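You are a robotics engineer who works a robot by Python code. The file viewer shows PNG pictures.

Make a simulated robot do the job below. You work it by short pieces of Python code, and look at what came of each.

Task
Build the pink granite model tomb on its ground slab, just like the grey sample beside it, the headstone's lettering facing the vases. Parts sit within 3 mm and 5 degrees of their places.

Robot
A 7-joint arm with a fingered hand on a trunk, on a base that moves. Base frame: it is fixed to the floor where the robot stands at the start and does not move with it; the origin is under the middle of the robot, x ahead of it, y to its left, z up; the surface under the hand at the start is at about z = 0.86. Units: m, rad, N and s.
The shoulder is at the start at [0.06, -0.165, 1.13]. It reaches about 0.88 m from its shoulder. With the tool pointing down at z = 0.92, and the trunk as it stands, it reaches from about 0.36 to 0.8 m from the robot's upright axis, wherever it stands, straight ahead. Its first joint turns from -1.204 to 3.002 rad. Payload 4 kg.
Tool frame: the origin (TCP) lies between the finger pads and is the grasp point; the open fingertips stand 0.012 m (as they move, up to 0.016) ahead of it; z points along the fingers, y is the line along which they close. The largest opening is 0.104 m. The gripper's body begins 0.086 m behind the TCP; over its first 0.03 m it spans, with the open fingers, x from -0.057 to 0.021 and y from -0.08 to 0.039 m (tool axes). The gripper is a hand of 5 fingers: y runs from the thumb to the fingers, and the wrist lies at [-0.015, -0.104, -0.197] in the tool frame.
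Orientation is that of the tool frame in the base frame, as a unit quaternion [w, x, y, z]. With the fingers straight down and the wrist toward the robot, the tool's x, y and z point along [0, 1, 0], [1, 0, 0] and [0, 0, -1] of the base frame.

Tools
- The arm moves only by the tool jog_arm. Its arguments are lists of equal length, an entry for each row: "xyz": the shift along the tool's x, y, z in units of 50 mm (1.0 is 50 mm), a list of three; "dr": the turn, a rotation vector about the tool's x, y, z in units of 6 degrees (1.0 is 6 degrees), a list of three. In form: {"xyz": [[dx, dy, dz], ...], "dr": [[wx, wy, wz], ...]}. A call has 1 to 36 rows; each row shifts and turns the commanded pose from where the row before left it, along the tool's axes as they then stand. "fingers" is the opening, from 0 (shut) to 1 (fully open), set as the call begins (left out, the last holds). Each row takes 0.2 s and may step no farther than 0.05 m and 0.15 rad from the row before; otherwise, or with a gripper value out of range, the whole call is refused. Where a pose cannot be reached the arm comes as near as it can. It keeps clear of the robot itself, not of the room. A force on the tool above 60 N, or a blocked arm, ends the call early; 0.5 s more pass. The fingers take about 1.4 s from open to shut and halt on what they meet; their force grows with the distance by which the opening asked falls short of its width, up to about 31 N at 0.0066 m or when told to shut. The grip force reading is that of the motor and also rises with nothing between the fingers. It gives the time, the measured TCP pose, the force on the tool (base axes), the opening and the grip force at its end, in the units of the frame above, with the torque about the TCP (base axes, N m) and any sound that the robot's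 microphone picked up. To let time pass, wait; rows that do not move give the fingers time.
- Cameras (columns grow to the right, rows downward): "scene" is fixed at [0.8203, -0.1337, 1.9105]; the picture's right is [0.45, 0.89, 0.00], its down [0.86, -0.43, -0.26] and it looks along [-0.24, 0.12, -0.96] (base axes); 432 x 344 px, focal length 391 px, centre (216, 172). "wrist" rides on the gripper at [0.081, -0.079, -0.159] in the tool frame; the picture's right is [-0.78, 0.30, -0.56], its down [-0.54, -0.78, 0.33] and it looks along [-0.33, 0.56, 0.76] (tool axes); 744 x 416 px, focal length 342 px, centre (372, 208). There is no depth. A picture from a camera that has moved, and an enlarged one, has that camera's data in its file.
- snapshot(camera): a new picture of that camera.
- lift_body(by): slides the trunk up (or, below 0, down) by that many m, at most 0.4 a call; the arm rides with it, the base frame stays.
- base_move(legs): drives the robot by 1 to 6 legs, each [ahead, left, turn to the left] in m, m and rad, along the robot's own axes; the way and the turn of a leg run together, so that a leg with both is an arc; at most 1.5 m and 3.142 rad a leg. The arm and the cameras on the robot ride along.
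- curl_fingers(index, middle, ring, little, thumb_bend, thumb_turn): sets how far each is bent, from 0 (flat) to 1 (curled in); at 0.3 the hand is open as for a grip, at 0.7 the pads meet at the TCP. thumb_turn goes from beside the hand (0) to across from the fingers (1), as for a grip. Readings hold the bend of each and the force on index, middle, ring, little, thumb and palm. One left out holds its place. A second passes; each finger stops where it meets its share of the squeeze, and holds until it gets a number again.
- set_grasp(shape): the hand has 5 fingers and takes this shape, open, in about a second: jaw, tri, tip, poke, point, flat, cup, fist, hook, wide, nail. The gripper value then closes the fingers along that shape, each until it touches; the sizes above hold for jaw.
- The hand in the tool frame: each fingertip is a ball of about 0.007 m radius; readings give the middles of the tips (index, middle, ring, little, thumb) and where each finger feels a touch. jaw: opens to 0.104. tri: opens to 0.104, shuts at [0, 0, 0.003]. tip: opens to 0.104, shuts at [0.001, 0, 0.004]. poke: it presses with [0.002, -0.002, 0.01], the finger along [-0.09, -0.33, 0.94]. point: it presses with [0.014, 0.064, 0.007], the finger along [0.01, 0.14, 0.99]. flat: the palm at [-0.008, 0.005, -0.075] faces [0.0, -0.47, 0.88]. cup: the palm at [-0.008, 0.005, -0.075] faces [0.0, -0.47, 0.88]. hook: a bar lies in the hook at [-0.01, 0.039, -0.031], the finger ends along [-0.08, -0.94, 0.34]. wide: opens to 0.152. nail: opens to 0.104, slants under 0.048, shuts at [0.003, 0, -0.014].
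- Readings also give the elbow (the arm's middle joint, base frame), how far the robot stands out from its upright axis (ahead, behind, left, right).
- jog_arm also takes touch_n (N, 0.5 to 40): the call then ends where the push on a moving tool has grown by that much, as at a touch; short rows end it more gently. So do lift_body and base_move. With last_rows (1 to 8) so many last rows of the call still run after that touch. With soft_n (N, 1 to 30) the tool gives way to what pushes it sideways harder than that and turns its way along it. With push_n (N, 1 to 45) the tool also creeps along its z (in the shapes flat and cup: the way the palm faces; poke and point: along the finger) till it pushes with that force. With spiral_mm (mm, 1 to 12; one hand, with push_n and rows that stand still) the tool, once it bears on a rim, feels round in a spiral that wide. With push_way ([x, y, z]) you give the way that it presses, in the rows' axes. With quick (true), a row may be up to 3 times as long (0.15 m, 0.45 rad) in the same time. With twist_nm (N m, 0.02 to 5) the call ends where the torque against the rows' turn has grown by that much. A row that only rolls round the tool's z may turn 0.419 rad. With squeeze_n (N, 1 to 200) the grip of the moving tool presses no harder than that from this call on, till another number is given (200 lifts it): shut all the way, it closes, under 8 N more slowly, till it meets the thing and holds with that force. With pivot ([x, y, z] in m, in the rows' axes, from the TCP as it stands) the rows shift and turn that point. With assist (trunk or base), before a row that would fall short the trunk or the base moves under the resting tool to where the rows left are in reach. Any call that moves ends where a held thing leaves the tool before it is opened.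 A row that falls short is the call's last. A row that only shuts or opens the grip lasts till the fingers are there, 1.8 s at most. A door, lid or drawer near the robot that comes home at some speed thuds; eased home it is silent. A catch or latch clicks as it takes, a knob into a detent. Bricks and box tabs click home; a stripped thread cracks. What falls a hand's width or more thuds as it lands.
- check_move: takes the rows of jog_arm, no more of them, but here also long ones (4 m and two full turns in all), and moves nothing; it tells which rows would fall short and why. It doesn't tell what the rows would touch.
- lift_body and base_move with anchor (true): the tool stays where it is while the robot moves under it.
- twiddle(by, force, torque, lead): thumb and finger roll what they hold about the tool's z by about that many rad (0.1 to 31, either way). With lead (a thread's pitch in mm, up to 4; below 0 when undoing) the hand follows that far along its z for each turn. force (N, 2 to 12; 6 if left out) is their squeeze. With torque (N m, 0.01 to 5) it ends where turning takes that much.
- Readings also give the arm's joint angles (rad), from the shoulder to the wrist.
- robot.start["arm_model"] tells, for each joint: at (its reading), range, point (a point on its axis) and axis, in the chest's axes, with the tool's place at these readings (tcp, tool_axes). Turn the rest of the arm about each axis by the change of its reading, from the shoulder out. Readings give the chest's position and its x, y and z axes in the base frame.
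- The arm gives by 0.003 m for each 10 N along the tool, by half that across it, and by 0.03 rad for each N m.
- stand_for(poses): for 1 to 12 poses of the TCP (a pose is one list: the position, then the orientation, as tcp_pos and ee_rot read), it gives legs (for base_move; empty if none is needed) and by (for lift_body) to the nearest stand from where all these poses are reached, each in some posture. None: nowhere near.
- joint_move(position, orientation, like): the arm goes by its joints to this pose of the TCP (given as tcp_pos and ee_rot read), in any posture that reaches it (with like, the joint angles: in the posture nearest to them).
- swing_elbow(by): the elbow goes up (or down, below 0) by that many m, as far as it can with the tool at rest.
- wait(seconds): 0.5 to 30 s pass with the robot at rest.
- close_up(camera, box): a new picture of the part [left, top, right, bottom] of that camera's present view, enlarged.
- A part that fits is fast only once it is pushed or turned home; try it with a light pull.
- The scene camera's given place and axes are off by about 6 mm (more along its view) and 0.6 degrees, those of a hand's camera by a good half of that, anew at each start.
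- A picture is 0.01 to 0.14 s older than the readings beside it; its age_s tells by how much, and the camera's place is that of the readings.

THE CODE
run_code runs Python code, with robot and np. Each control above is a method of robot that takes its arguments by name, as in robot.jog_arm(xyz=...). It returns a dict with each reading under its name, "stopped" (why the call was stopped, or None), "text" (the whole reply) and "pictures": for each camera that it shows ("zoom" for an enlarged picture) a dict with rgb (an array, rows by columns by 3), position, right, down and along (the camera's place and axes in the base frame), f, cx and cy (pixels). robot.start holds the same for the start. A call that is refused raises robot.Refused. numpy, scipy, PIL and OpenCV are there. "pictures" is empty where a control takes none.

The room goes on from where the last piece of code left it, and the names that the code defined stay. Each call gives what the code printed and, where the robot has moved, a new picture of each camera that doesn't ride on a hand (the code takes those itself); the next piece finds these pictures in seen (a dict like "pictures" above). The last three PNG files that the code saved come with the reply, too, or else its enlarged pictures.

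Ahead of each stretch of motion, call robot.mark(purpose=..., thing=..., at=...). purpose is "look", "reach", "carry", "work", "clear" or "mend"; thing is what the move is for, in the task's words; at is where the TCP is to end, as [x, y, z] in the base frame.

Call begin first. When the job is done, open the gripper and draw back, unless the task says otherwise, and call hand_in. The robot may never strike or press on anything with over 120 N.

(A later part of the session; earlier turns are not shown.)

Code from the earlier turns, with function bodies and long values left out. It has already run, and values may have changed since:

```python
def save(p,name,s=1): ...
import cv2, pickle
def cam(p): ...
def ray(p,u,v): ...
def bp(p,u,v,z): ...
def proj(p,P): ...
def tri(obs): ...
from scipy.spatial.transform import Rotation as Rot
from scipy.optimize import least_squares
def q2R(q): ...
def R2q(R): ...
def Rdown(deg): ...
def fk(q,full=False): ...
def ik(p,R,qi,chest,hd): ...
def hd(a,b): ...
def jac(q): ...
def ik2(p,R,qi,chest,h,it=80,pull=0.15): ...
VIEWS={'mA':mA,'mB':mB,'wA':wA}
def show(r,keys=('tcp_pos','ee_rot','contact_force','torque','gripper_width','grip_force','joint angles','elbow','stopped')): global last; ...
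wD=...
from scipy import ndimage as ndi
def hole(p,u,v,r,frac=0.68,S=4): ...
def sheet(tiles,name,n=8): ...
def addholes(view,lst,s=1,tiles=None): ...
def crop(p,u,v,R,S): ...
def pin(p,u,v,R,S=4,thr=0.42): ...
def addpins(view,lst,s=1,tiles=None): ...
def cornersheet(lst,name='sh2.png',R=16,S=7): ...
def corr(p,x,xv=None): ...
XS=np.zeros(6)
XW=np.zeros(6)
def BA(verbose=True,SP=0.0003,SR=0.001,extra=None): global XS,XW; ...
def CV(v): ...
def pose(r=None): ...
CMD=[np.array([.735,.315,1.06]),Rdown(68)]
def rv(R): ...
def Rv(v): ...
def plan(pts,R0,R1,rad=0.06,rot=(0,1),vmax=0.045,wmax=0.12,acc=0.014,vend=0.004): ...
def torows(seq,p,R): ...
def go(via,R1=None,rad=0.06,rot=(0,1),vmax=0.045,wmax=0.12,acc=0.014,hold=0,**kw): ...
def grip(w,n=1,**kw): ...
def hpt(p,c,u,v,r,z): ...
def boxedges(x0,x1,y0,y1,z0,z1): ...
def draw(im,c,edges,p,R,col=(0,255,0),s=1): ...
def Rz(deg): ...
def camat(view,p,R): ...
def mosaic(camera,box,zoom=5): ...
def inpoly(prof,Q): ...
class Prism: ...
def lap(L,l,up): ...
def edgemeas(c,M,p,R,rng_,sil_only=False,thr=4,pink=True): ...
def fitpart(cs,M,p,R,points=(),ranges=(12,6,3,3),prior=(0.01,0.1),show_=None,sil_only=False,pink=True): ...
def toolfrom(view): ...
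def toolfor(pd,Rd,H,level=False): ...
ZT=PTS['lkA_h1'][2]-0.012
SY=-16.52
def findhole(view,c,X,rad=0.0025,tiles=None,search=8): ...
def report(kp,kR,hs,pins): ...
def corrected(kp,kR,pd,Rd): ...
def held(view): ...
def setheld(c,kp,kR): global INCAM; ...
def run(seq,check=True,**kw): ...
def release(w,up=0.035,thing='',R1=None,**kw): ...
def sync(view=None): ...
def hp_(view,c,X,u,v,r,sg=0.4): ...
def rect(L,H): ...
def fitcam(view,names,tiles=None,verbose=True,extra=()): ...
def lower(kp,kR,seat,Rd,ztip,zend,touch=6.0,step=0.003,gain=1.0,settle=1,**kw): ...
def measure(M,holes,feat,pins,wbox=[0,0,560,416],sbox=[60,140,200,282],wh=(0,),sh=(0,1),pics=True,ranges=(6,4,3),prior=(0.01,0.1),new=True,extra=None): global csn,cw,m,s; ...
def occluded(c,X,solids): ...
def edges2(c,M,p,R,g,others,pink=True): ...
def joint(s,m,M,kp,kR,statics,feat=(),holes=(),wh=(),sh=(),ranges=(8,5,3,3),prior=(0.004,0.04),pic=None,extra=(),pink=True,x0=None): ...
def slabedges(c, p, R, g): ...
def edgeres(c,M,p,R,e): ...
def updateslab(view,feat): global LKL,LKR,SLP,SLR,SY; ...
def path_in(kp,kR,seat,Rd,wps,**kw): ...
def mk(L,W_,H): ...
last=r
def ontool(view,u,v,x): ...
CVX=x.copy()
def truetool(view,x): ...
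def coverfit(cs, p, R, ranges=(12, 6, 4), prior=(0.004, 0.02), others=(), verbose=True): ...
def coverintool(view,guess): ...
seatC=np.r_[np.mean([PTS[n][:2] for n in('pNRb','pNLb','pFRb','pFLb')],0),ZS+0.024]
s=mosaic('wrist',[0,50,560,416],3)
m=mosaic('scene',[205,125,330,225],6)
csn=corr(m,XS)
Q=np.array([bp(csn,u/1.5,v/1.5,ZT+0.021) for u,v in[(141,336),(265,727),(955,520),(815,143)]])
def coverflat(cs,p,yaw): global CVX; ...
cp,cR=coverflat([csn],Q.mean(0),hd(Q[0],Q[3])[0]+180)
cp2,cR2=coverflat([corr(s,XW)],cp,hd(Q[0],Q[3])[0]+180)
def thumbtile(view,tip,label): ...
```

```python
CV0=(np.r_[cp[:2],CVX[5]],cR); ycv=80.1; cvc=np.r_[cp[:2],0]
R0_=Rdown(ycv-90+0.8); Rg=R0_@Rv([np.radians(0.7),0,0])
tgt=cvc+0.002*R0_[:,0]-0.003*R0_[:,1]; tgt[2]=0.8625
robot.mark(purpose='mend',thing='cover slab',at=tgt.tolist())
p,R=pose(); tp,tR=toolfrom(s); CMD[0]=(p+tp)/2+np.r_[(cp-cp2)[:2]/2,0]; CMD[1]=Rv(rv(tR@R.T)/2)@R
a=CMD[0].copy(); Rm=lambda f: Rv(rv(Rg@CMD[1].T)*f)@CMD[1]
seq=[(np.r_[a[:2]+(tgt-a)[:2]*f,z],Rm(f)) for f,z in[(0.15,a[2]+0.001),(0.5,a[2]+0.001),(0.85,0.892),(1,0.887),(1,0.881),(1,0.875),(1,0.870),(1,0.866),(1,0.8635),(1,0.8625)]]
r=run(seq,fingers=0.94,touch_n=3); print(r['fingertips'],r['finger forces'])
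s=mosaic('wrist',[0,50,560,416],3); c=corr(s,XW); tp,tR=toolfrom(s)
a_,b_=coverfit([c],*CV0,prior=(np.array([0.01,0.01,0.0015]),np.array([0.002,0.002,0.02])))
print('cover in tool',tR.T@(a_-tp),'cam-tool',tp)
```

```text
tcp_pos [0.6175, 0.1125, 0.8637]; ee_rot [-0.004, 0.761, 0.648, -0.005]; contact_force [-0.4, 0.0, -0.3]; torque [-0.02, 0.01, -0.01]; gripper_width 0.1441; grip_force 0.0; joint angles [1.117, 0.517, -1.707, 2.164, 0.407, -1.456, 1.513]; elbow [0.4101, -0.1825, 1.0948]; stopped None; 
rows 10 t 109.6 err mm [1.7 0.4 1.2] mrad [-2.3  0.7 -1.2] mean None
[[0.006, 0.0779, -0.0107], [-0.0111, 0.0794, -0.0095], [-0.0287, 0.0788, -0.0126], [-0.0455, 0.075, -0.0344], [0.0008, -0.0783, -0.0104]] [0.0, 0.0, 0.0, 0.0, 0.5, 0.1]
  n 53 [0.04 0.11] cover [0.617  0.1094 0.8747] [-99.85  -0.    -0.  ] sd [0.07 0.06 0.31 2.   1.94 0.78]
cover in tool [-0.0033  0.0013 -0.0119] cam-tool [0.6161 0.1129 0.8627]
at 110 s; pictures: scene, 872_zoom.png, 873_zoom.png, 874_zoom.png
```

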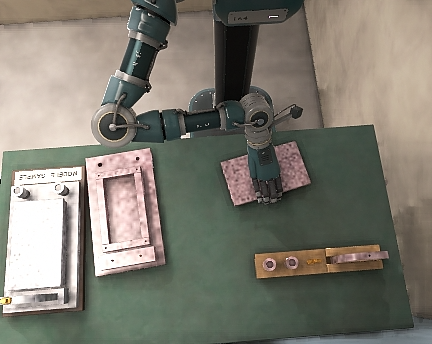

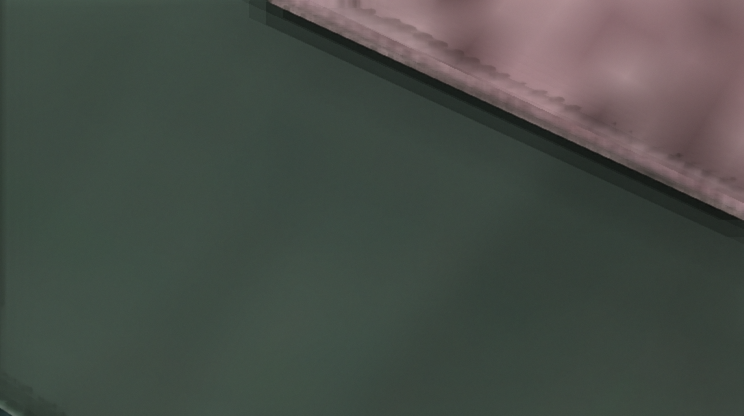

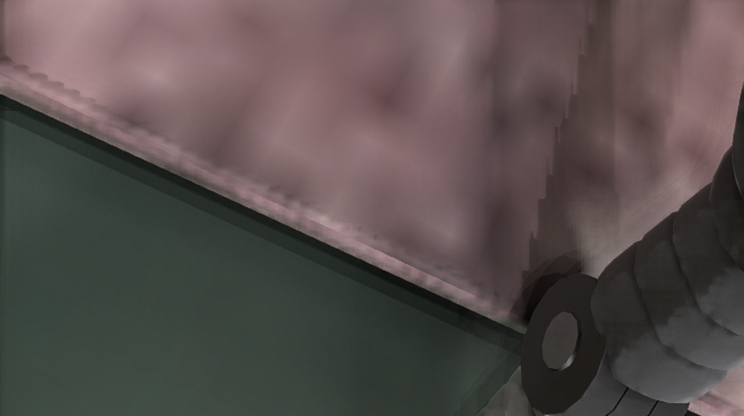

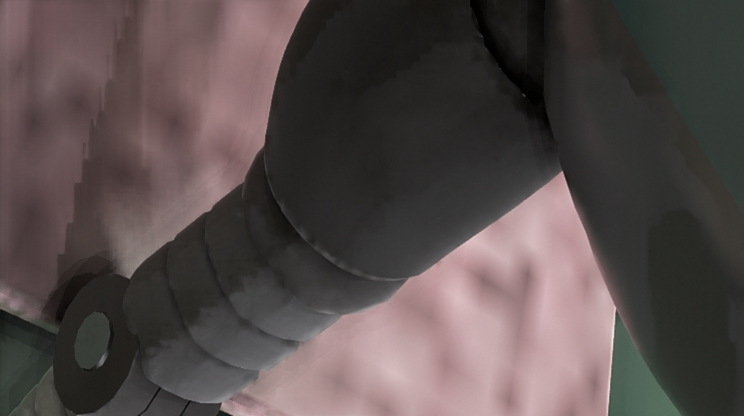

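```python
Rt=CMD[1]@Rv([np.radians(2),0,0]); yv=R0_[:,1]
seq=[(CMD[0]-0.003*yv+[0,0,0.0003],CMD[1]@Rv([np.radians(1.2),0,0])),(CMD[0]-0.0055*yv+[0,0,0.0005],Rt),(CMD[0]-0.007*yv+[0,0,0.0005],Rt)]
r=run(seq,touch_n=2); print(r['fingertips'],r['finger forces'],r.get('touch'))
r=robot.curl_fingers(thumb_bend=0.65); last=r; print(r['text'])
s=mosaic('wrist',[100,50,560,416],3); sheet([thumbtile(s,r['fingertips'][4],'now')],'sh.png',1); save(s,'t.png',0.8)
```

```text
tcp_pos [0.6128, 0.114, 0.8636]; ee_rot [-0.018, 0.761, 0.648, -0.017]; contact_force [1.6, 0.2, 0.9]; torque [-0.02, -0.01, 0.0]; gripper_width 0.1441; grip_force 0.2; joint angles [1.133, 0.518, -1.714, 2.169, 0.452, -1.454, 1.518]; elbow [0.4086, -0.1848, 1.1008]; stopped stopped in row 3: the force on the tool changed by as much as was asked; the commanded pose now lies on the row's line, as far along as the tool got; 
rows 3 t 111.1 err mm [0.3 1.3 0.8] mrad [-0.2 14.7 -1.2] mean None
[[0.0056, 0.078, -0.0099], [-0.0111, 0.0794, -0.0095], [-0.0287, 0.0788, -0.0126], [-0.0455, 0.075, -0.0344], [0.0008, -0.0783, -0.0104]] [2.2, 0.0, 0.1, 0.1, 0.1, 0.0] [[0.0065, 0.071, -0.0215], None, None, None, None]
time_s: 112.4
tcp_pos: [0.6079, 0.1152, 0.8658]
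ee_rot: [-0.027, 0.761, 0.647, -0.024]
contact_force: [-4.7, 2.6, 8.5]
mean force: [-2.3, 1.45, 4.43]
torque: [0.0, 0.74, -0.06]
gripper_width: 0.1323
grip_force: 27.5
shape: fingers
bend: [0.12, 0.16, 0.13, 0.04, 0.0, 1.0]
finger forces: [11.4, 5.7, 7.0, 0.1, 31.0, 0.0]
fingertips: [[0.0061, 0.085, -0.0147], [-0.0113, 0.0833, -0.0112], [-0.0272, 0.084, -0.0154], [-0.0455, 0.075, -0.0344], [-0.0158, -0.0598, -0.0031]]
touch: [[0.0071, 0.0776, -0.0212], [-0.0106, 0.0785, -0.0108], [-0.0275, 0.0783, -0.021], -, [-0.0141, -0.0494, -0.0111]]
joint angles: [1.14, 0.511, -1.703, 2.168, 0.49, -1.461, 1.51]
elbow: [0.4139, -0.1851, 1.1017]
trunk travel left (down, up): [-0.726, 0.184]
robot x, y, heading: [0.2275, 0.2377, -0.395]
stands out: [0.499, 0.24, 0.24, 0.381]
chest position: [0.2256, 0.2326, 1.2317]
chest axes: [[0.9216, -0.3882, -0.0006], [0.3882, 0.9216, 0.0017], [-0.0001, -0.0018, 1.0]]
at 112 s; pictures: scene, sh.png, t.png
```

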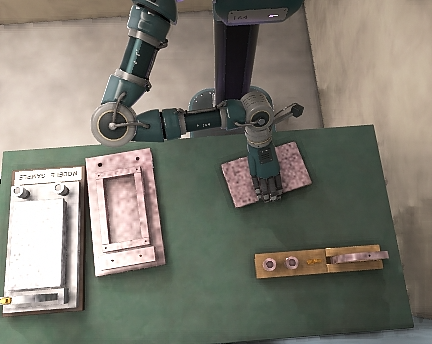

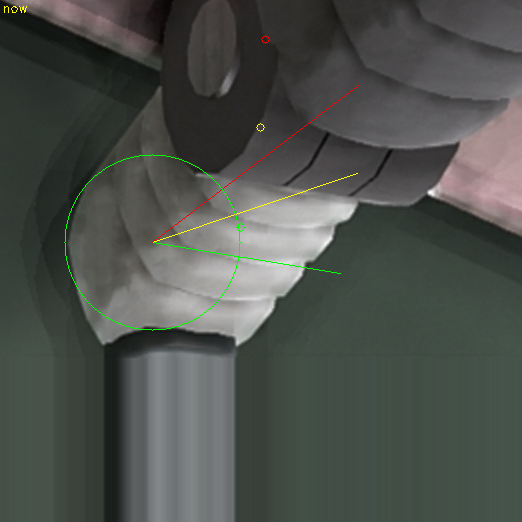

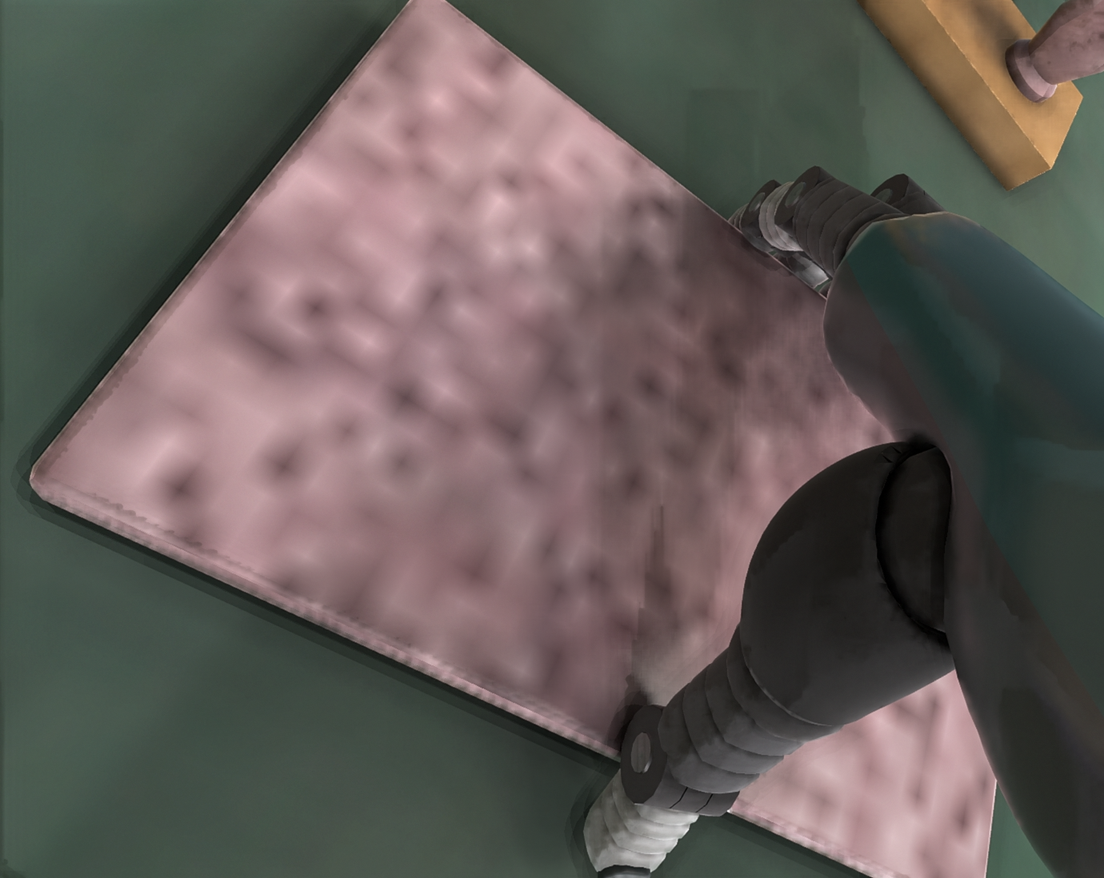

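```python
r=grip(0.5,2,squeeze_n=4); print(r.get('touch'),r['bend'],r['shape'],r['torque'])
s=mosaic('wrist',[100,50,560,416],3); sheet([thumbtile(s,r['fingertips'][4],'now')],'sh.png',1)
```

```text
tcp_pos [0.6123, 0.1136, 0.8636]; ee_rot [-0.018, 0.762, 0.647, -0.016]; contact_force [4.1, 0.2, 0.9]; gripper_width 0.1436; grip_force 4.3; finger forces [3.7, 0.6, 0.2, 0.0, 0.1, 0.0]; fingertips [[0.0072, 0.0795, -0.0109], [-0.0113, 0.0792, -0.0105], [-0.0269, 0.0801, -0.0148], [-0.0441, 0.0699, -0.0298], [0.0002, -0.0762, -0.0089]]; stopped None; 
[[0.0075, 0.072, -0.0204], [-0.0107, 0.0728, -0.0105], None, None, None] [0.16, 0.19, 0.16, 0.13, 0.0, 1.0] wide [0.01, -0.03, 0.04]
at 115 s; pictures: scene, sh.png
```

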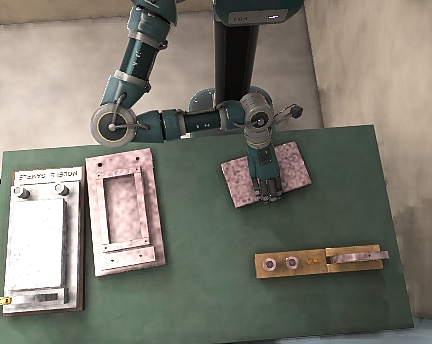

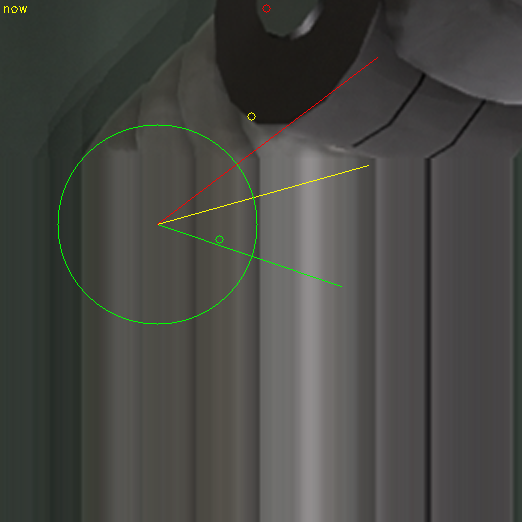

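```python
Rt=CMD[1]@Rv([np.radians(-2.1),0,0]); b=CMD[0].copy()
seq=[(b+f*(0.0065*yv+[0,0,0.001]),CMD[1]@Rv([np.radians(-2.1*f),0,0])) for f in(0.3,0.7,1,1,1)]
r=run(seq); print(r['fingertips'],r['finger forces'],r.get('touch'))
r=grip(0.0,3,squeeze_n=200); print(r.get('touch'),r['bend'],r['torque'],r['mean force'])
s=mosaic('wrist',[100,50,560,416],3); sheet([thumbtile(s,r['fingertips'][4],'now')],'sh.png',1); save(s,'t.png',0.8)
p,R=pose(); print('tips world z',[round((p+R@np.array(t))[2],4) for t in r['fingertips']],'touch z',[round((p+R@np.array(t))[2],4) for t in r['touch'] if t])
```

```text
tcp_pos [0.6172, 0.112, 0.8653]; ee_rot [-0.005, 0.76, 0.65, -0.004]; contact_force [-0.1, 0.1, 1.0]; torque [-0.01, -0.07, 0.0]; gripper_width 0.1369; grip_force 4.3; joint angles [1.129, 0.522, -1.717, 2.169, 0.408, -1.443, 1.52]; elbow [0.409, -0.1866, 1.0989]; stopped None; 
rows 5 t 118.5 err mm [-1.7  0.4  1.5] mrad [ 2.7 14.2  3.1] mean [0.63, -0.1, 0.45]
[[0.0062, 0.0751, -0.0079], [-0.0107, 0.0758, -0.0067], [-0.0278, 0.078, -0.0114], [-0.0443, 0.0682, -0.0267], [-0.0003, -0.0738, -0.007]] [1.5, 0.0, 0.0, 0.1, 0.3, 0.0] [[0.0074, 0.0666, -0.0171], None, None, None, [-0.0006, -0.0612, -0.0159]]
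tcp_pos [0.6157, 0.1111, 0.8664]; ee_rot [-0.007, 0.76, 0.65, -0.006]; contact_force [-1.8, -0.6, 4.1]; gripper_width 0.1345; grip_force 30.8; finger forces [19.5, 8.2, 1.8, 0.1, 30.5, 0.0]; fingertips [[0.0057, 0.0721, -0.0069], [-0.0116, 0.0726, -0.0062], [-0.0269, 0.0739, -0.0102], [-0.0448, 0.0656, -0.0257], [0.0007, -0.0675, -0.004]]; stopped None; 
[[0.0065, 0.0679, -0.0162], [-0.011, 0.0698, -0.0064], [-0.0267, 0.0691, -0.0124], None, [-0.0009, -0.0598, -0.0131]] [0.22, 0.22, 0.2, 0.17, 0.0, 1.0] [0.06, 0.25, 0.06] [0.2, -0.38, 2.85]
tips world z [np.float64(0.872), np.float64(0.8713), np.float64(0.8752), np.float64(0.8909), np.float64(0.8716)] touch z [np.float64(0.8813), np.float64(0.8715), np.float64(0.8775), np.float64(0.8806)]
at 119 s; pictures: scene, sh.png, t.png
```

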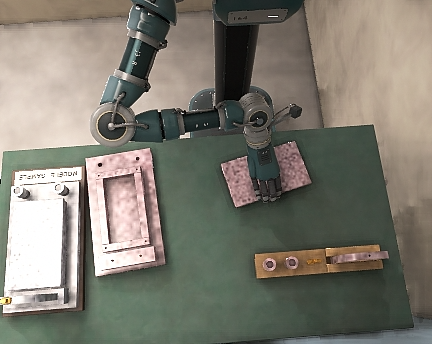

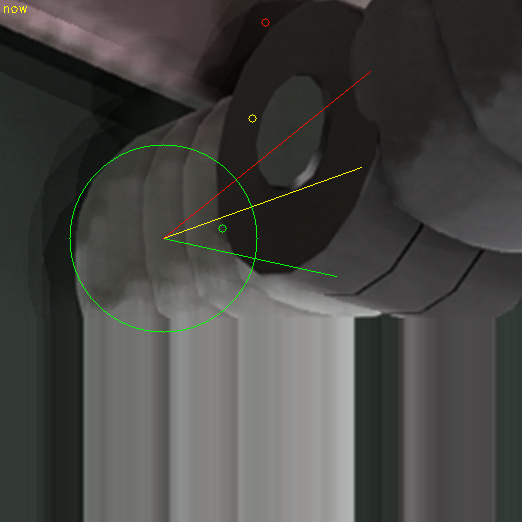

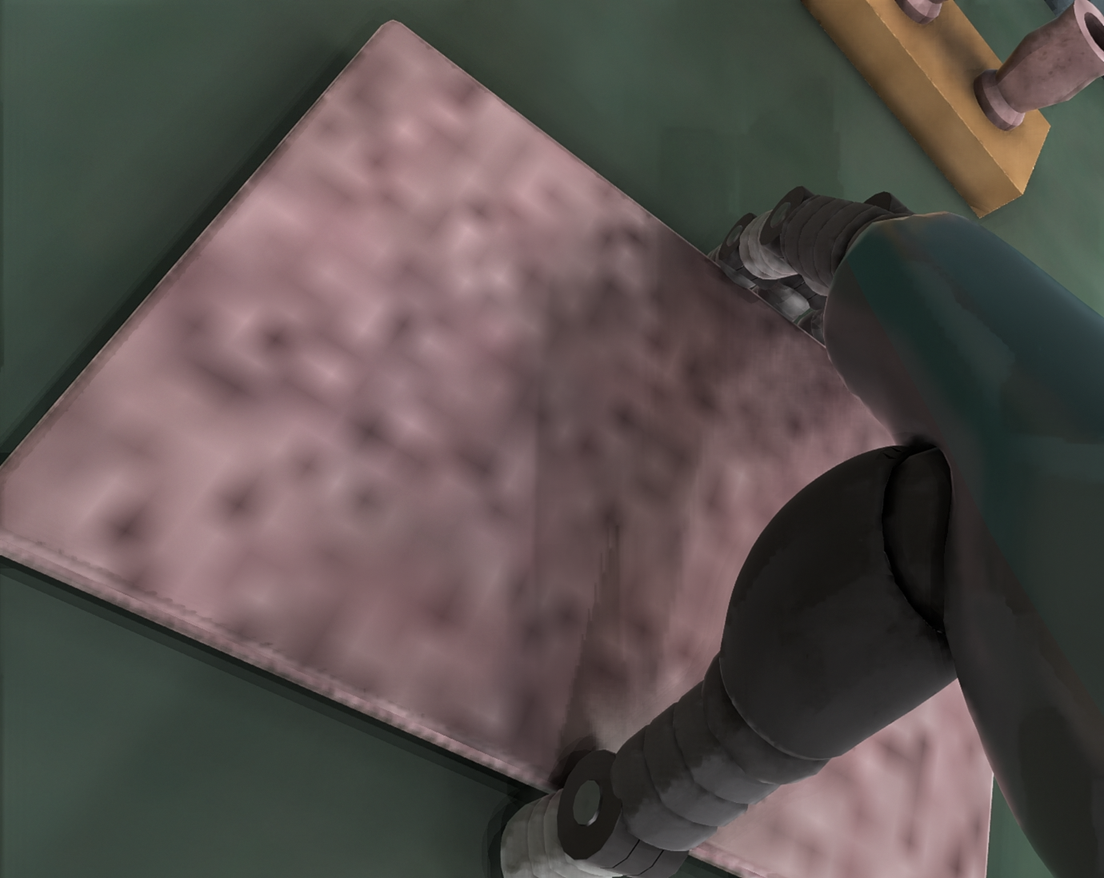

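```python
def st(r):
    p,R=pose(r); print('  ff',r['finger forces'],'tips',[r['fingertips'][i] for i in(0,1,4)],'touch',r.get('touch'),'torque',r['torque'])
z0=r['touch'][4][2]
for k in range(4):
    r=run([(CMD[0]+[0,0,0.002],CMD[1])]+[(CMD[0]+[0,0,0.0035],CMD[1])]*3); st(r)
    if r['stopped'] or not r.get('touch') or not r['touch'][4] or r['touch'][4][2]-z0>0.004: break
```

```text
tcp_pos [0.6158, 0.1114, 0.8674]; ee_rot [-0.007, 0.76, 0.65, -0.006]; contact_force [0.3, -1.1, -3.3]; torque [0.03, 0.19, 0.0]; gripper_width 0.1335; grip_force 30.9; joint angles [1.133, 0.522, -1.712, 2.175, 0.424, -1.45, 1.517]; elbow [0.4114, -0.1879, 1.0994]; stopped None; 
rows 4 t 120.4 err mm [-3.1 -0.2  0.1] mrad [ 3.1 19.8  3.1] mean [0.56, -0.16, -3.06]
  ff [20.5, 8.3, 2.8, 0.0, 30.4, 0.0] tips [[0.0057, 0.0721, -0.0069], [-0.011, 0.0729, -0.0054], [-0.0009, -0.0672, -0.004]] touch [[0.0061, 0.0679, -0.0154], [-0.0114, 0.0699, -0.0049], [-0.028, 0.0691, -0.0118], None, [-0.0011, -0.0589, -0.0135]] torque [0.03, 0.19, 0.0]
tcp_pos [0.6173, 0.1116, 0.869]; ee_rot [-0.007, 0.761, 0.649, -0.006]; contact_force [0.6, -0.5, -6.5]; torque [0.05, 0.21, -0.03]; gripper_width 0.1329; grip_force 30.4; joint angles [1.134, 0.522, -1.707, 2.176, 0.426, -1.454, 1.517]; elbow [0.4126, -0.1884, 1.0994]; stopped None; 
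rows 4 t 121.3 err mm [-1.6 -0.  -1.8] mrad [ 3.1 19.8  0.3] mean [1.3, -1.21, -6.77]
  ff [19.8, 7.7, 2.3, 0.0, 26.8, 0.1] tips [[0.0057, 0.0724, -0.0076], [-0.0108, 0.072, -0.005], [-0.0009, -0.0672, -0.004]] touch [[0.0073, 0.0674, -0.0147], [-0.0102, 0.0685, -0.0051], [-0.0268, 0.0677, -0.0118], None, [-0.0008, -0.0609, -0.0105]] torque [0.05, 0.21, -0.03]
tcp_pos [0.6179, 0.1111, 0.8718]; ee_rot [-0.006, 0.76, 0.649, -0.006]; contact_force [1.5, -1.6, -7.8]; torque [0.04, 0.17, 0.02]; gripper_width 0.1315; grip_force 31.0; joint angles [1.138, 0.52, -1.702, 2.182, 0.433, -1.459, 1.513]; elbow [0.4119, -0.1876, 1.0994]; stopped None; 
rows 4 t 122.2 err mm [-1.  -0.5 -2.5] mrad [ 1.6 18.5  1.6] mean [0.46, -1.09, -7.57]
  ff [17.9, 6.9, 1.4, 0.1, 24.1, 0.1] tips [[0.0059, 0.0709, -0.0056], [-0.0111, 0.0714, -0.0047], [-0.0009, -0.0672, -0.004]] touch [[0.0071, 0.0664, -0.0124], [-0.0116, 0.0666, -0.0043], [-0.027, 0.066, -0.0101], None, [0.0001, -0.0624, -0.0062]] torque [0.04, 0.17, 0.02]
at 122 s; pictures: scene
```

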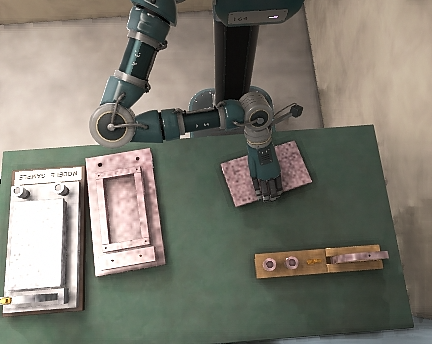

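```python
s0=s; s=mosaic('wrist',[100,50,560,416],3); save(s,'t.png',0.8)
def inhand(s0,s1,p0,R0,H=0.0145,L=0.105,W_=0.060):
    # motion of the cover's top between two wrist pictures, in the first tool frame
    c=corr(s0,XW); g0=cv2.cvtColor(s0['rgb'],cv2.COLOR_RGB2GRAY).astype(np.float32); g1=cv2.cvtColor(s1['rgb'],cv2.COLOR_RGB2GRAY).astype(np.float32)
    hp_=lambda g:(cv2.GaussianBlur(np.log(g+5),(0,0),2)-cv2.GaussianBlur(np.log(g+5),(0,0),25))
    a,b=hp_(g0),hp_(g1)
    X=np.array([[x,y,H] for x in np.arange(-L,L,0.0015) for y in np.arange(-W_,W_,0.0015)]); uv=proj(c,X@R0.T+p0)
    f0=s0['rgb'].astype(float); pink=ndi.binary_erosion(((f0[...,0]-f0[...,1])/(f0[...,0]+5)>0.12)&(f0[...,0]>70),iterations=25)
    k=(uv[:,0]>30)&(uv[:,0]<a.shape[1]-30)&(uv[:,1]>30)&(uv[:,1]<a.shape[0]-30); X,uv=X[k],uv[k]; k=pink[uv[:,1].astype(int),uv[:,0].astype(int)]; X,uv=X[k],uv[k]
    v0=ndi.map_coordinates(a,[uv[:,1],uv[:,0]],order=1)
    def f(x):
        q=proj(c,X@(R0@Rv(x[3:])).T+p0+R0@x[:3]); return (ndi.map_coordinates(b,[q[:,1],q[:,0]],order=1,mode='nearest')-v0)/0.01
    sol=least_squares(f,np.zeros(6),x_scale=0.001,diff_step=None,jac='3-point',loss='soft_l1')
    print('n',len(X),'rms before/after',np.sqrt((f(np.zeros(6))**2).mean()).round(2),np.sqrt((sol.fun**2).mean()).round(2),'shift mm',(sol.x[:3]*1000).round(2),'turn deg',np.degrees(sol.x[3:]).round(2)); return sol.x
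m=mosaic('scene',[205,125,330,225],6); cp,cR=coverflat([corr(m,XS)],CV0[0],ycv+180)
x=inhand(s0,s,cp,cR)
print('camera moved',(s['position']-s0['position'])*1000)
```

```text
n 115 [0.54 1.31] cover [0.6192 0.1104 0.87  ] [-98.2   0.    0. ] sd [0.12 0.1  0.1  0.3  0.32 1.63]
n 6274 rms before/after 9.78 2.77 shift mm [-0.09 -2.34 -3.8 ] turn deg [1.87 0.28 0.11]
camera moved [-0.4 -0.2  6.6]
at 122 s; pictures: t.png
```

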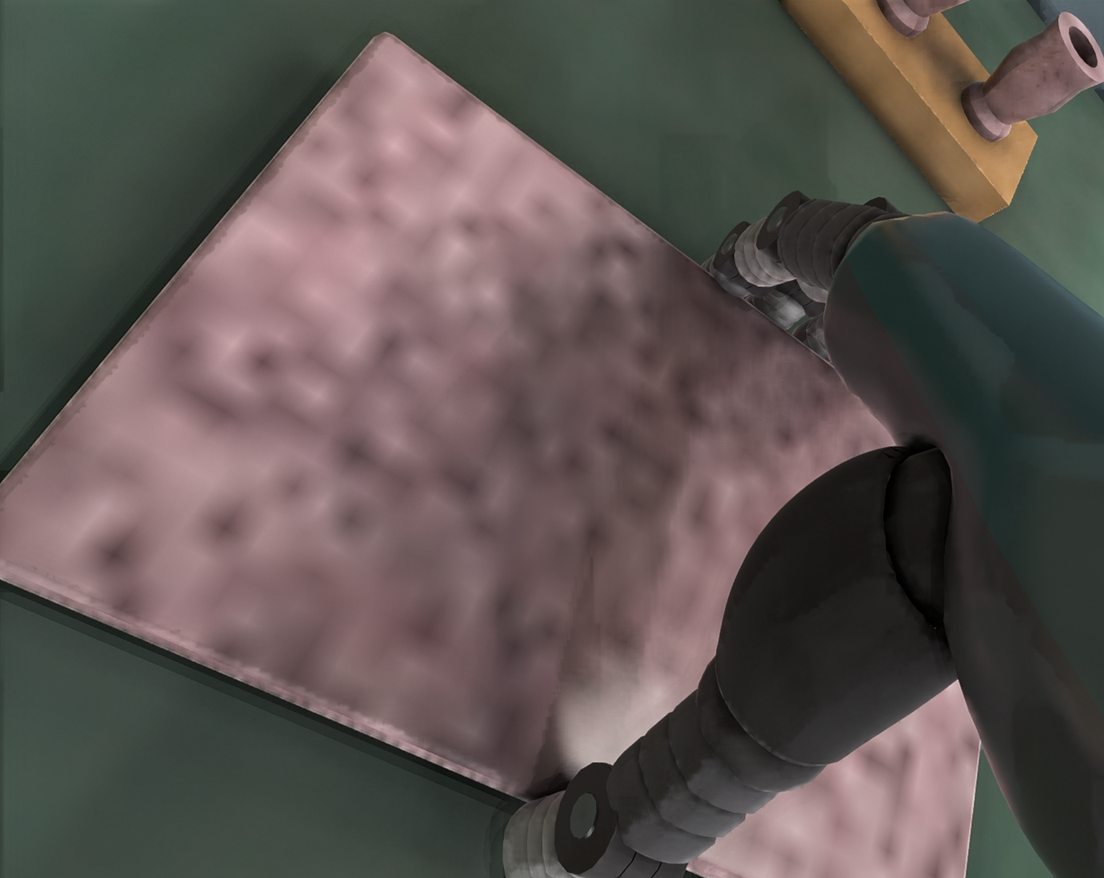

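```python
robot.mark(purpose='mend',thing='cover slab',at=(CMD[0]-[0,0,0.008]).tolist())
r=run([(CMD[0]-[0,0,d],CMD[1]) for d in(0.003,0.0065,0.0085)]); st(r)
r=grip(1.0,1)
m=mosaic('scene',[205,125,330,225],6); cp,cR=coverflat([corr(m,XS)],cp,81.8+180); ycv=Rot.from_matrix(cR).as_euler('ZYX',degrees=True)[0]+180
SC=np.r_[seatC[:2],0]; RSl=Rz(SY); toS=lambda X:(RSl.T@(np.array(X)-SC))
print('cover in slab frame',toS(cp),ycv-SY)
cA=CV('mA')
for n,(u,v,z) in dict(covNL=(380,321,.9285),covFL=(363,848,.9285),vaseL=(347,257,.9355),slabNL=(474,219,.8905),slabFL=(459,975,.8905),plinthL=(384,860,.9205)).items(): print(n,toS(bp(cA,u,v,z)))
ch=np.array(last['chest position']); hdg=last['robot x, y, heading'][2]; q=np.array(last['joint angles'])
for (a_,b_,psi,tilt,zz) in [(-.018,.39,90,0,.865),(-.018,.2,90,14,.905),(-.018,.08,90,24,.94),(-.018,.03,90,0,.912),(-.018,.02,45,0,.912),(-.018,0,0,0,.912),(0,0,0,0,.905)]:
    e=RSl@np.array([np.cos(np.radians(psi)),np.sin(np.radians(psi)),0]); P=SC+RSl@[a_,b_,0]-0.075*e; P[2]=zz
    Rt=Rdown(SY+psi-90)@Rv([0,-np.radians(tilt),0]); q,er,el=ik2(P,Rt,q,ch,hdg,pull=0.05); print(psi,tilt,P,q.round(2),round(er,4),el.round(2),'tool x z-comp',Rt[2,0].round(2))
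```

```text
tcp_pos [0.6188, 0.1124, 0.8701]; ee_rot [-0.009, 0.761, 0.649, -0.007]; contact_force [2.4, -2.0, 6.4]; torque [0.12, 0.68, 0.01]; gripper_width 0.1309; grip_force 31.3; joint angles [1.133, 0.518, -1.7, 2.171, 0.436, -1.452, 1.508]; elbow [0.4119, -0.1851, 1.0995]; stopped None; 
rows 3 t 123.1 err mm [-0.1  0.8  4.3] mrad [ 4.9 23.9  0.3] mean None
  ff [17.2, 6.6, 1.0, 0.1, 24.5, 0.0] tips [[0.0061, 0.0702, -0.0063], [-0.0111, 0.0714, -0.0047], [0.0004, -0.0677, -0.0033]] touch [[0.0063, 0.0658, -0.013], [-0.0105, 0.0665, -0.0054], [-0.0283, 0.0663, -0.0096], None, [-0.0006, -0.0621, -0.0096]] torque [0.12, 0.68, 0.01]
tcp_pos [0.6189, 0.1127, 0.8697]; ee_rot [-0.01, 0.761, 0.648, -0.007]; contact_force [-1.0, 0.1, 0.9]; gripper_width 0.1522; grip_force 0.2; finger forces [0.0, 0.0, 0.1, 0.1, 0.0, 0.0]; fingertips [[0.0059, 0.0815, -0.0142], [-0.0112, 0.0833, -0.0122], [-0.0281, 0.0827, -0.0166], [-0.0457, 0.0771, -0.0382], [-0.0001, -0.0823, -0.0147]]; stopped None; 
  n 118 [0.16 0.24] cover [0.6199 0.1101 0.87  ] [-98.34   0.    -0.  ] sd [0.08 0.08 0.11 0.3  0.3  1.05]
cover in slab frame [-0.0325  0.3923  0.87  ] 98.43543470253502
covNL [-0.0433 -0.1396  0.9285]
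covFL [ 0.172  -0.1604  0.9285]
vaseL [-0.0717 -0.1491  0.9355]
slabNL [-0.0933 -0.1088  0.8905]
slabFL [ 0.2268 -0.1392  0.8905]
plinthL [ 0.1776 -0.1554  0.9205]
90 0 [0.6115 0.032  0.865 ] [ 1.02  0.74 -1.57  2.19  0.38 -1.4   1.45] 0.0 [ 0.34 -0.22  1.09] tool x z-comp 0.0
90 14 [ 0.5567 -0.1499  0.905 ] [ 1.06  1.19 -1.47  2.25  0.49 -1.26  1.07] 0.0 [ 0.21 -0.27  1.16] tool x z-comp -0.24
90 24 [ 0.5221 -0.2648  0.94  ] [ 1.05  1.42 -1.38  2.18  0.56 -1.14  0.79] 0.0 [ 0.15 -0.27  1.2 ] tool x z-comp -0.41
90 0 [ 0.5076 -0.3127  0.912 ] [ 0.94  1.55 -1.32  1.88  1.19 -0.6   0.4 ] 0.0 [ 0.11 -0.26  1.22] tool x z-comp 0.0
45 0 [ 0.4603 -0.2859  0.912 ] [ 0.86  1.56 -1.29  2.18  0.62 -1.16  1.6 ] 0.0 [ 0.1  -0.26  1.22] tool x z-comp 0.0
0 0 [ 0.4488 -0.248   0.912 ] [ 0.96  1.29 -1.31  2.17  0.79 -1.85  2.32] 0.0 [ 0.18 -0.27  1.17] tool x z-comp 0.0
0 0 [ 0.466  -0.2532  0.905 ] [ 1.02  1.25 -1.37  2.1   0.79 -1.83  2.32] 0.0 [ 0.19 -0.27  1.17] tool x z-comp 0.0
at 125 s; pictures: scene, 931_zoom.png, 932_zoom.png, 933_zoom.png
```

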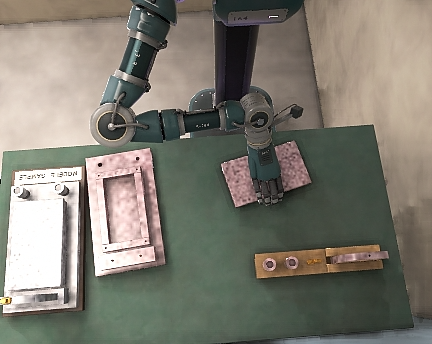

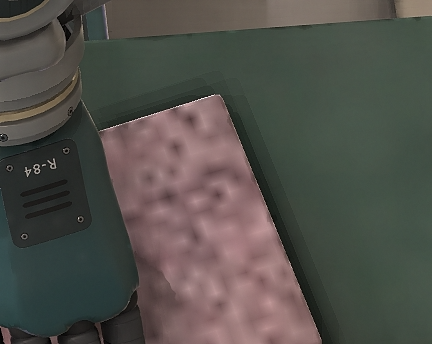

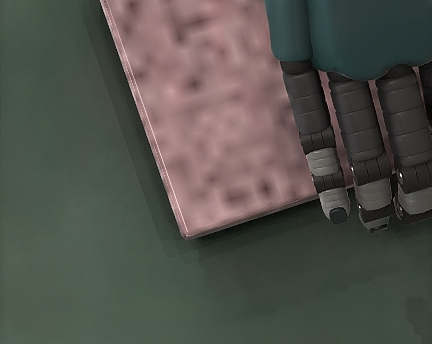

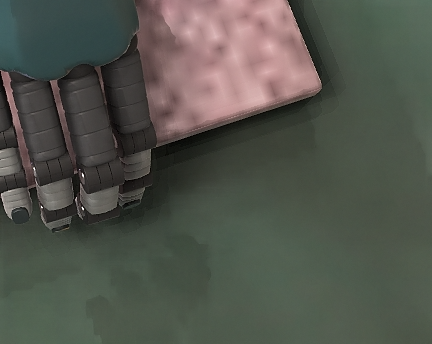

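```python
import inspect
s=robot.snapshot(camera='wrist'); m=robot.snapshot(camera='scene')
save(s['pictures']['wrist'],'w.png',2); save(m['pictures']['scene'],'s.png',3)
print(s['text'])
```

```text
taken
at 125 s; pictures: w.png, s.png
```

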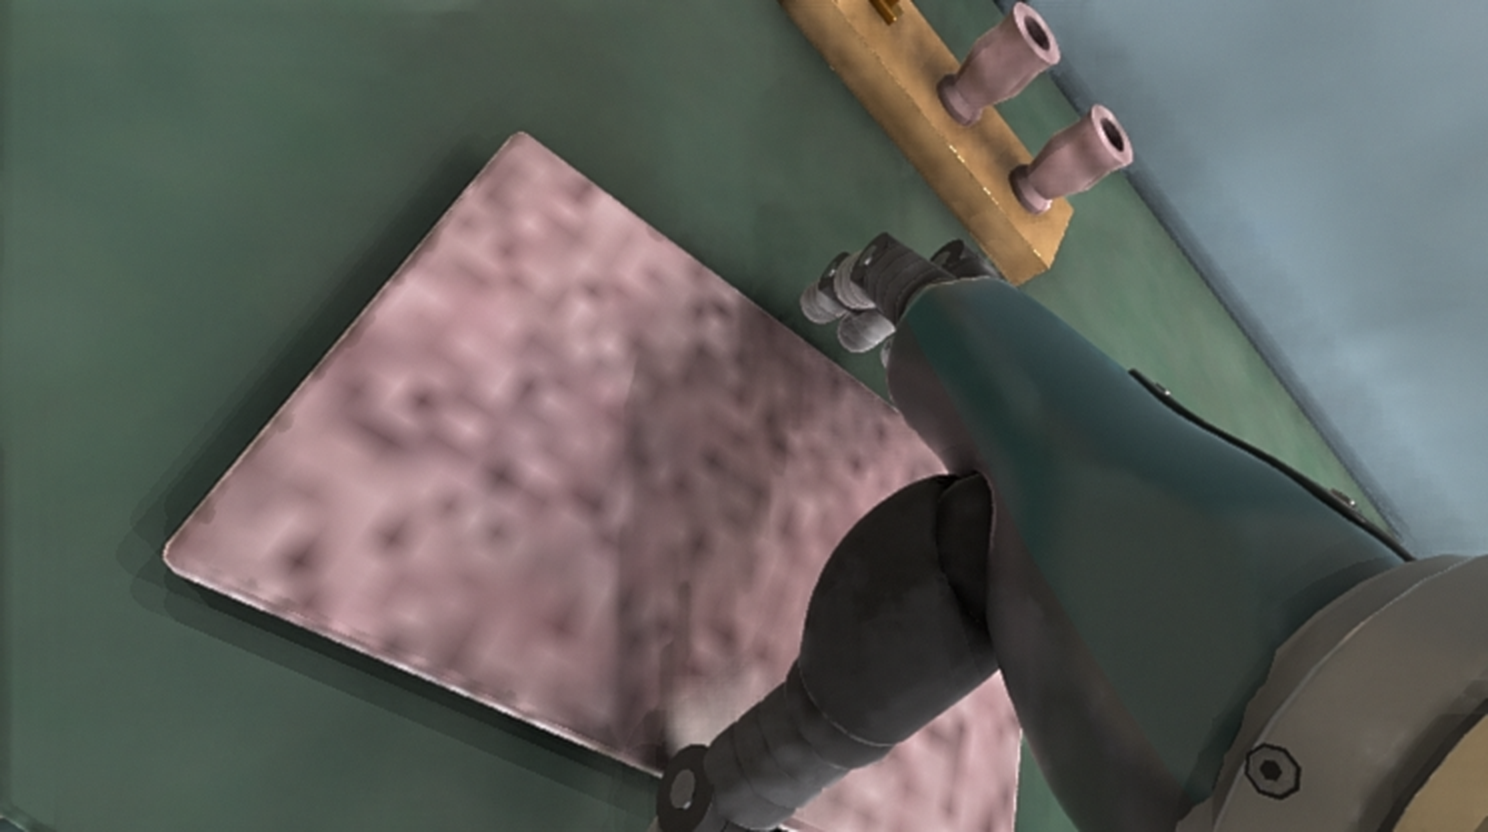

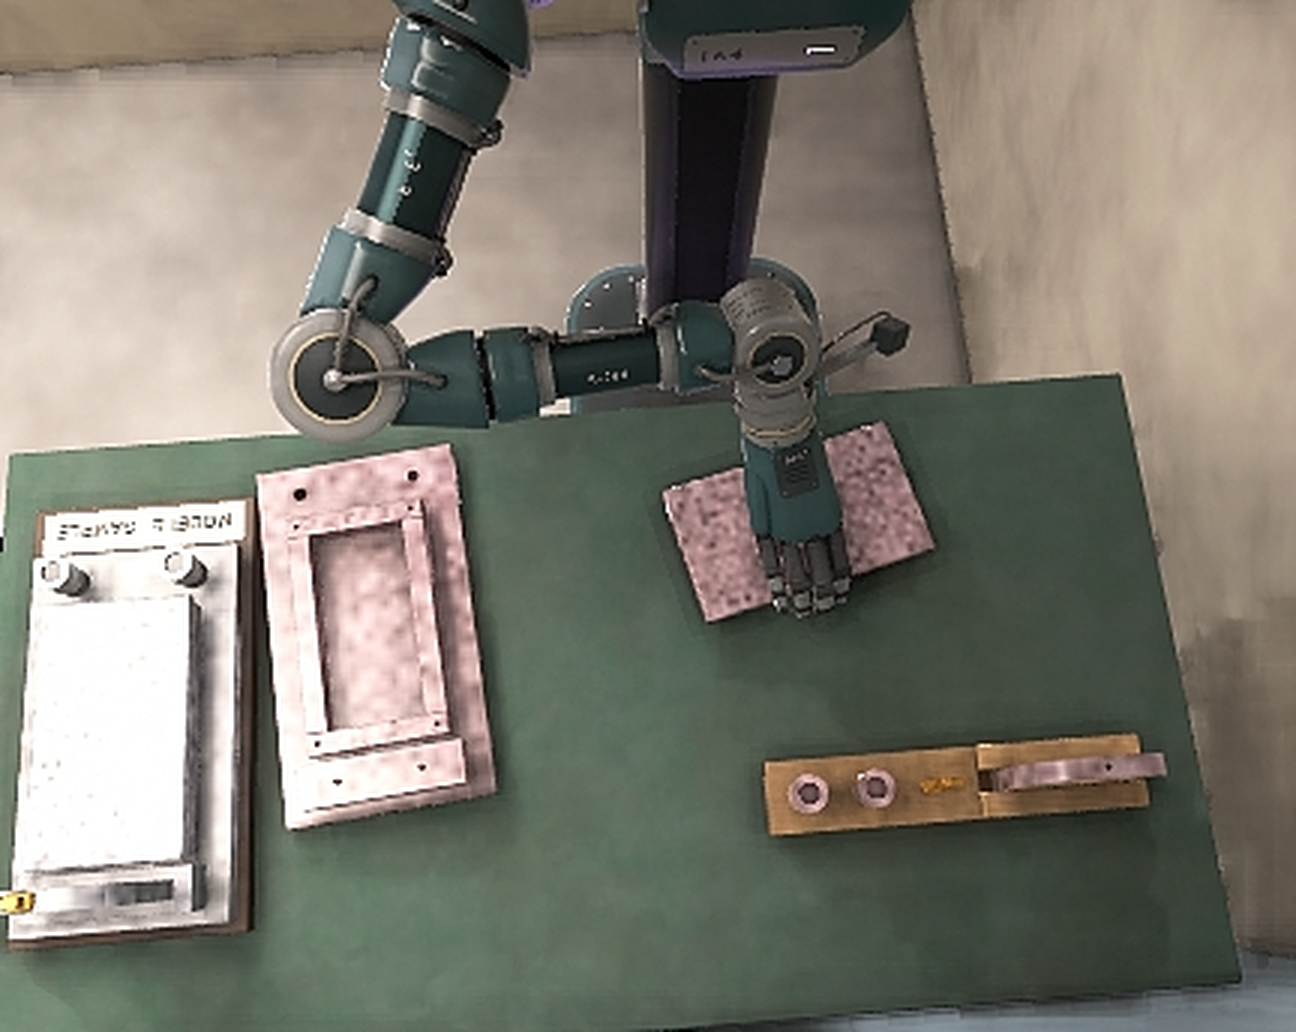

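```python
sw=s['pictures']['wrist']
p,R=pose(); p2,R2=toolfrom(sw); print(p,p2,rv(R@CMD[1].T),rv(R2@CMD[1].T))
CMD[0]=(p+p2)/2; CMD[1]=Rv((rv(R@CMD[1].T)+rv(R2@CMD[1].T))/2*0.8)@CMD[1]
ex=np.array([np.cos(np.radians(ycv)),np.sin(np.radians(ycv)),0]); Rg=Rdown(ycv-90.3)@Rv([np.radians(0.0),0,0])
# slight lean that sets the thumb lower
Rg=Rg@Rv([np.radians(-1.0),0,0]); print('thumb dz',(Rg@[0,-0.07,0])[2])
tg=np.r_[cp[:2],0.8650]-0.077*ex-0.002*Rg[:,1]*[1,1,0]
print(tg)
robot.mark(purpose='mend',thing='cover slab',at=tg.tolist())
r=go([tg],Rg,hold=1); st(r)
s=robot.snapshot(camera='wrist')['pictures']['wrist']; print(toolfrom(s)[0]); save(s,'w.png',2)
```

```text
[0.6189 0.1127 0.8697] [0.6176 0.1115 0.8698] [ 0.0064  0.0252 -0.0012] [0.0068 0.0258 0.001 ]
thumb dz -0.0012216684506098459
[0.6068 0.0343 0.865 ]
tcp_pos [0.6054, 0.0335, 0.8621]; ee_rot [0.01, 0.758, 0.652, 0.007]; contact_force [0.2, 0.4, -0.1]; torque [0.02, 0.02, 0.04]; gripper_width 0.1516; grip_force 0.0; joint angles [1.122, 0.78, -1.724, 2.222, 0.347, -1.255, 1.429]; elbow [0.3377, -0.2364, 1.119]; stopped None; 
rows 6 t 126.6 err mm [-1.4 -0.8 -2.9] mrad [-3.4 -6.4  0.8] mean None
  ff [0.0, 0.0, 0.1, 0.0, 1.1, 0.0] tips [[0.0069, 0.0832, -0.0142], [-0.0112, 0.0833, -0.0122], [-0.0007, -0.0843, -0.016]] touch [None, None, None, None, [-0.002, -0.0607, -0.0209]] torque [0.02, 0.02, 0.04]
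[0.6055 0.0335 0.8616]
at 127 s; pictures: scene, w.png
```

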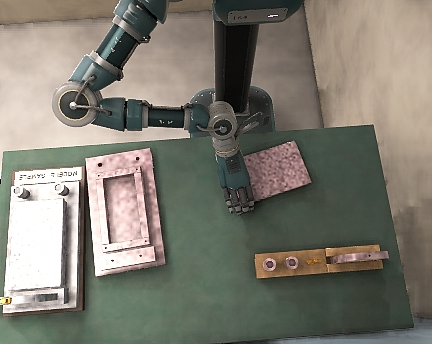

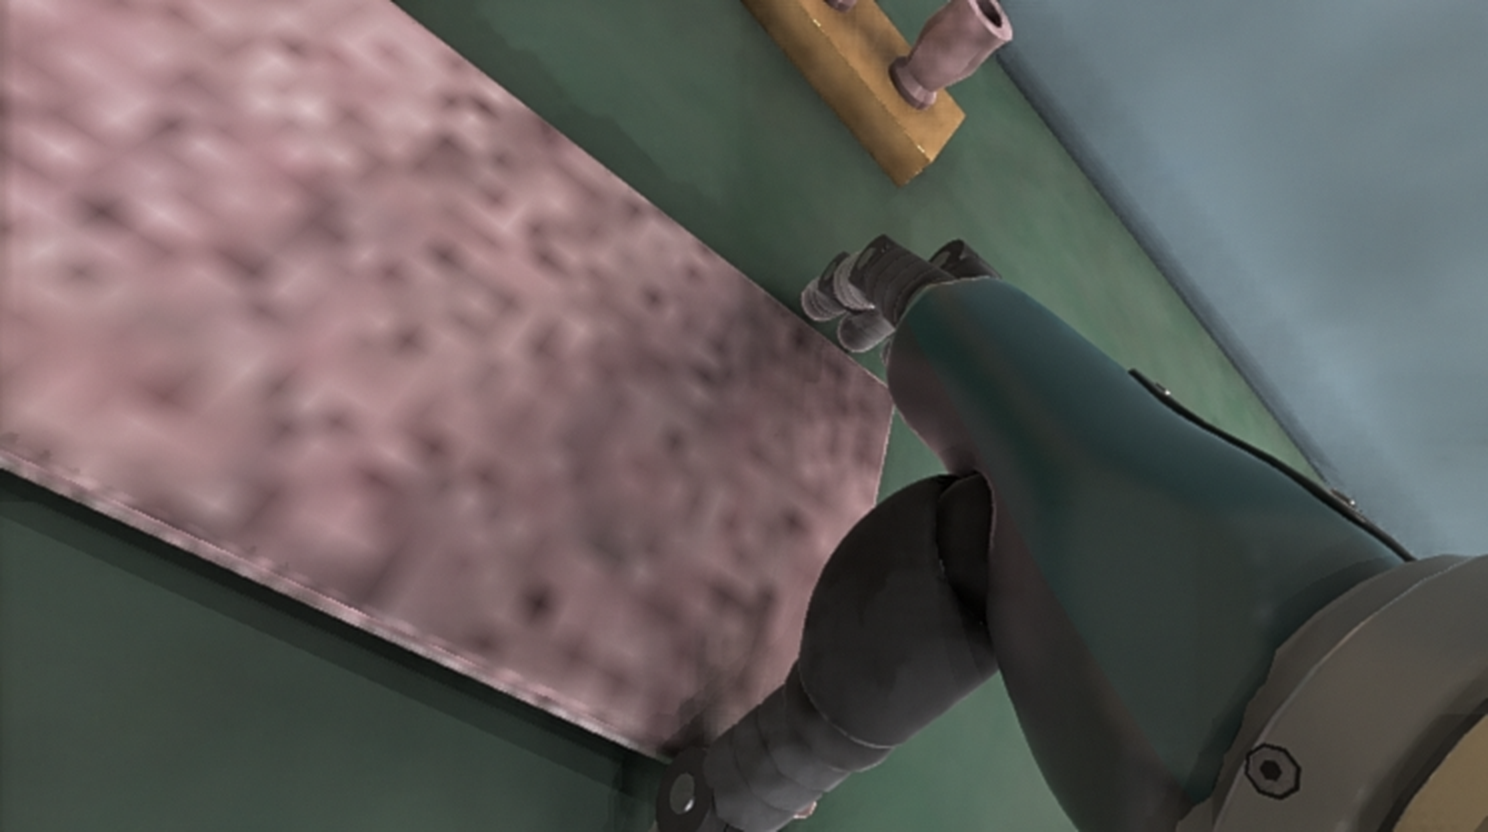

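```python
p,R=pose(); p2,R2=toolfrom(s)
CMD[0]=(p+p2)/2; CMD[1]=Rv((rv(R@CMD[1].T)+rv(R2@CMD[1].T))/2*0.7)@CMD[1]
tg2=CMD[0].copy(); tg2[2]=0.8642
robot.mark(purpose='mend',thing='cover slab',at=tg2.tolist())
r=run([(tg2,Rg)]*3,fingers=0.68); st(r)
s0=mosaic('wrist',[0,0,744,416],2); print(toolfrom(s0)[0]); save(s0,'w.png')
m=mosaic('scene',[205,125,320,225],6); save(m,'s.png')
cp,cR=coverflat([corr(m,XS),corr(s0,XW)],cp,ycv)
```

```text
tcp_pos [0.6053, 0.0336, 0.8673]; ee_rot [0.009, 0.757, 0.653, 0.007]; contact_force [0.0, -2.2, 4.8]; torque [0.08, -0.3, 0.25]; gripper_width 0.1231; grip_force 30.9; joint angles [1.133, 0.78, -1.719, 2.227, 0.37, -1.262, 1.421]; elbow [0.3427, -0.2373, 1.1216]; stopped None; 
rows 3 t 127.9 err mm [-0.2  0.1  3.1] mrad [-1.9 -5.1  3.6] mean [1.77, -0.66, 3.14]
  ff [21.7, 10.9, 5.0, 0.1, 37.2, 0.0] tips [[0.0057, 0.0692, -0.0041], [-0.0105, 0.068, -0.0016], [0.0009, -0.072, -0.0051]] touch [[0.0064, 0.0644, -0.0129], [-0.0117, 0.0626, -0.0003], [-0.0285, 0.0629, -0.0095], None, [0.0008, -0.0644, -0.0158]] torque [0.08, -0.3, 0.25]
[0.6053 0.0324 0.8661]
  n 103 [0.21 0.3 ]  n 42 [0.26 0.53] cover [0.6181 0.1103 0.8714] [80.35 -0.    0.  ] sd [0.04 0.1  0.15 0.31 0.3  0.87]
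at 128 s; pictures: scene, w.png, s.png
```

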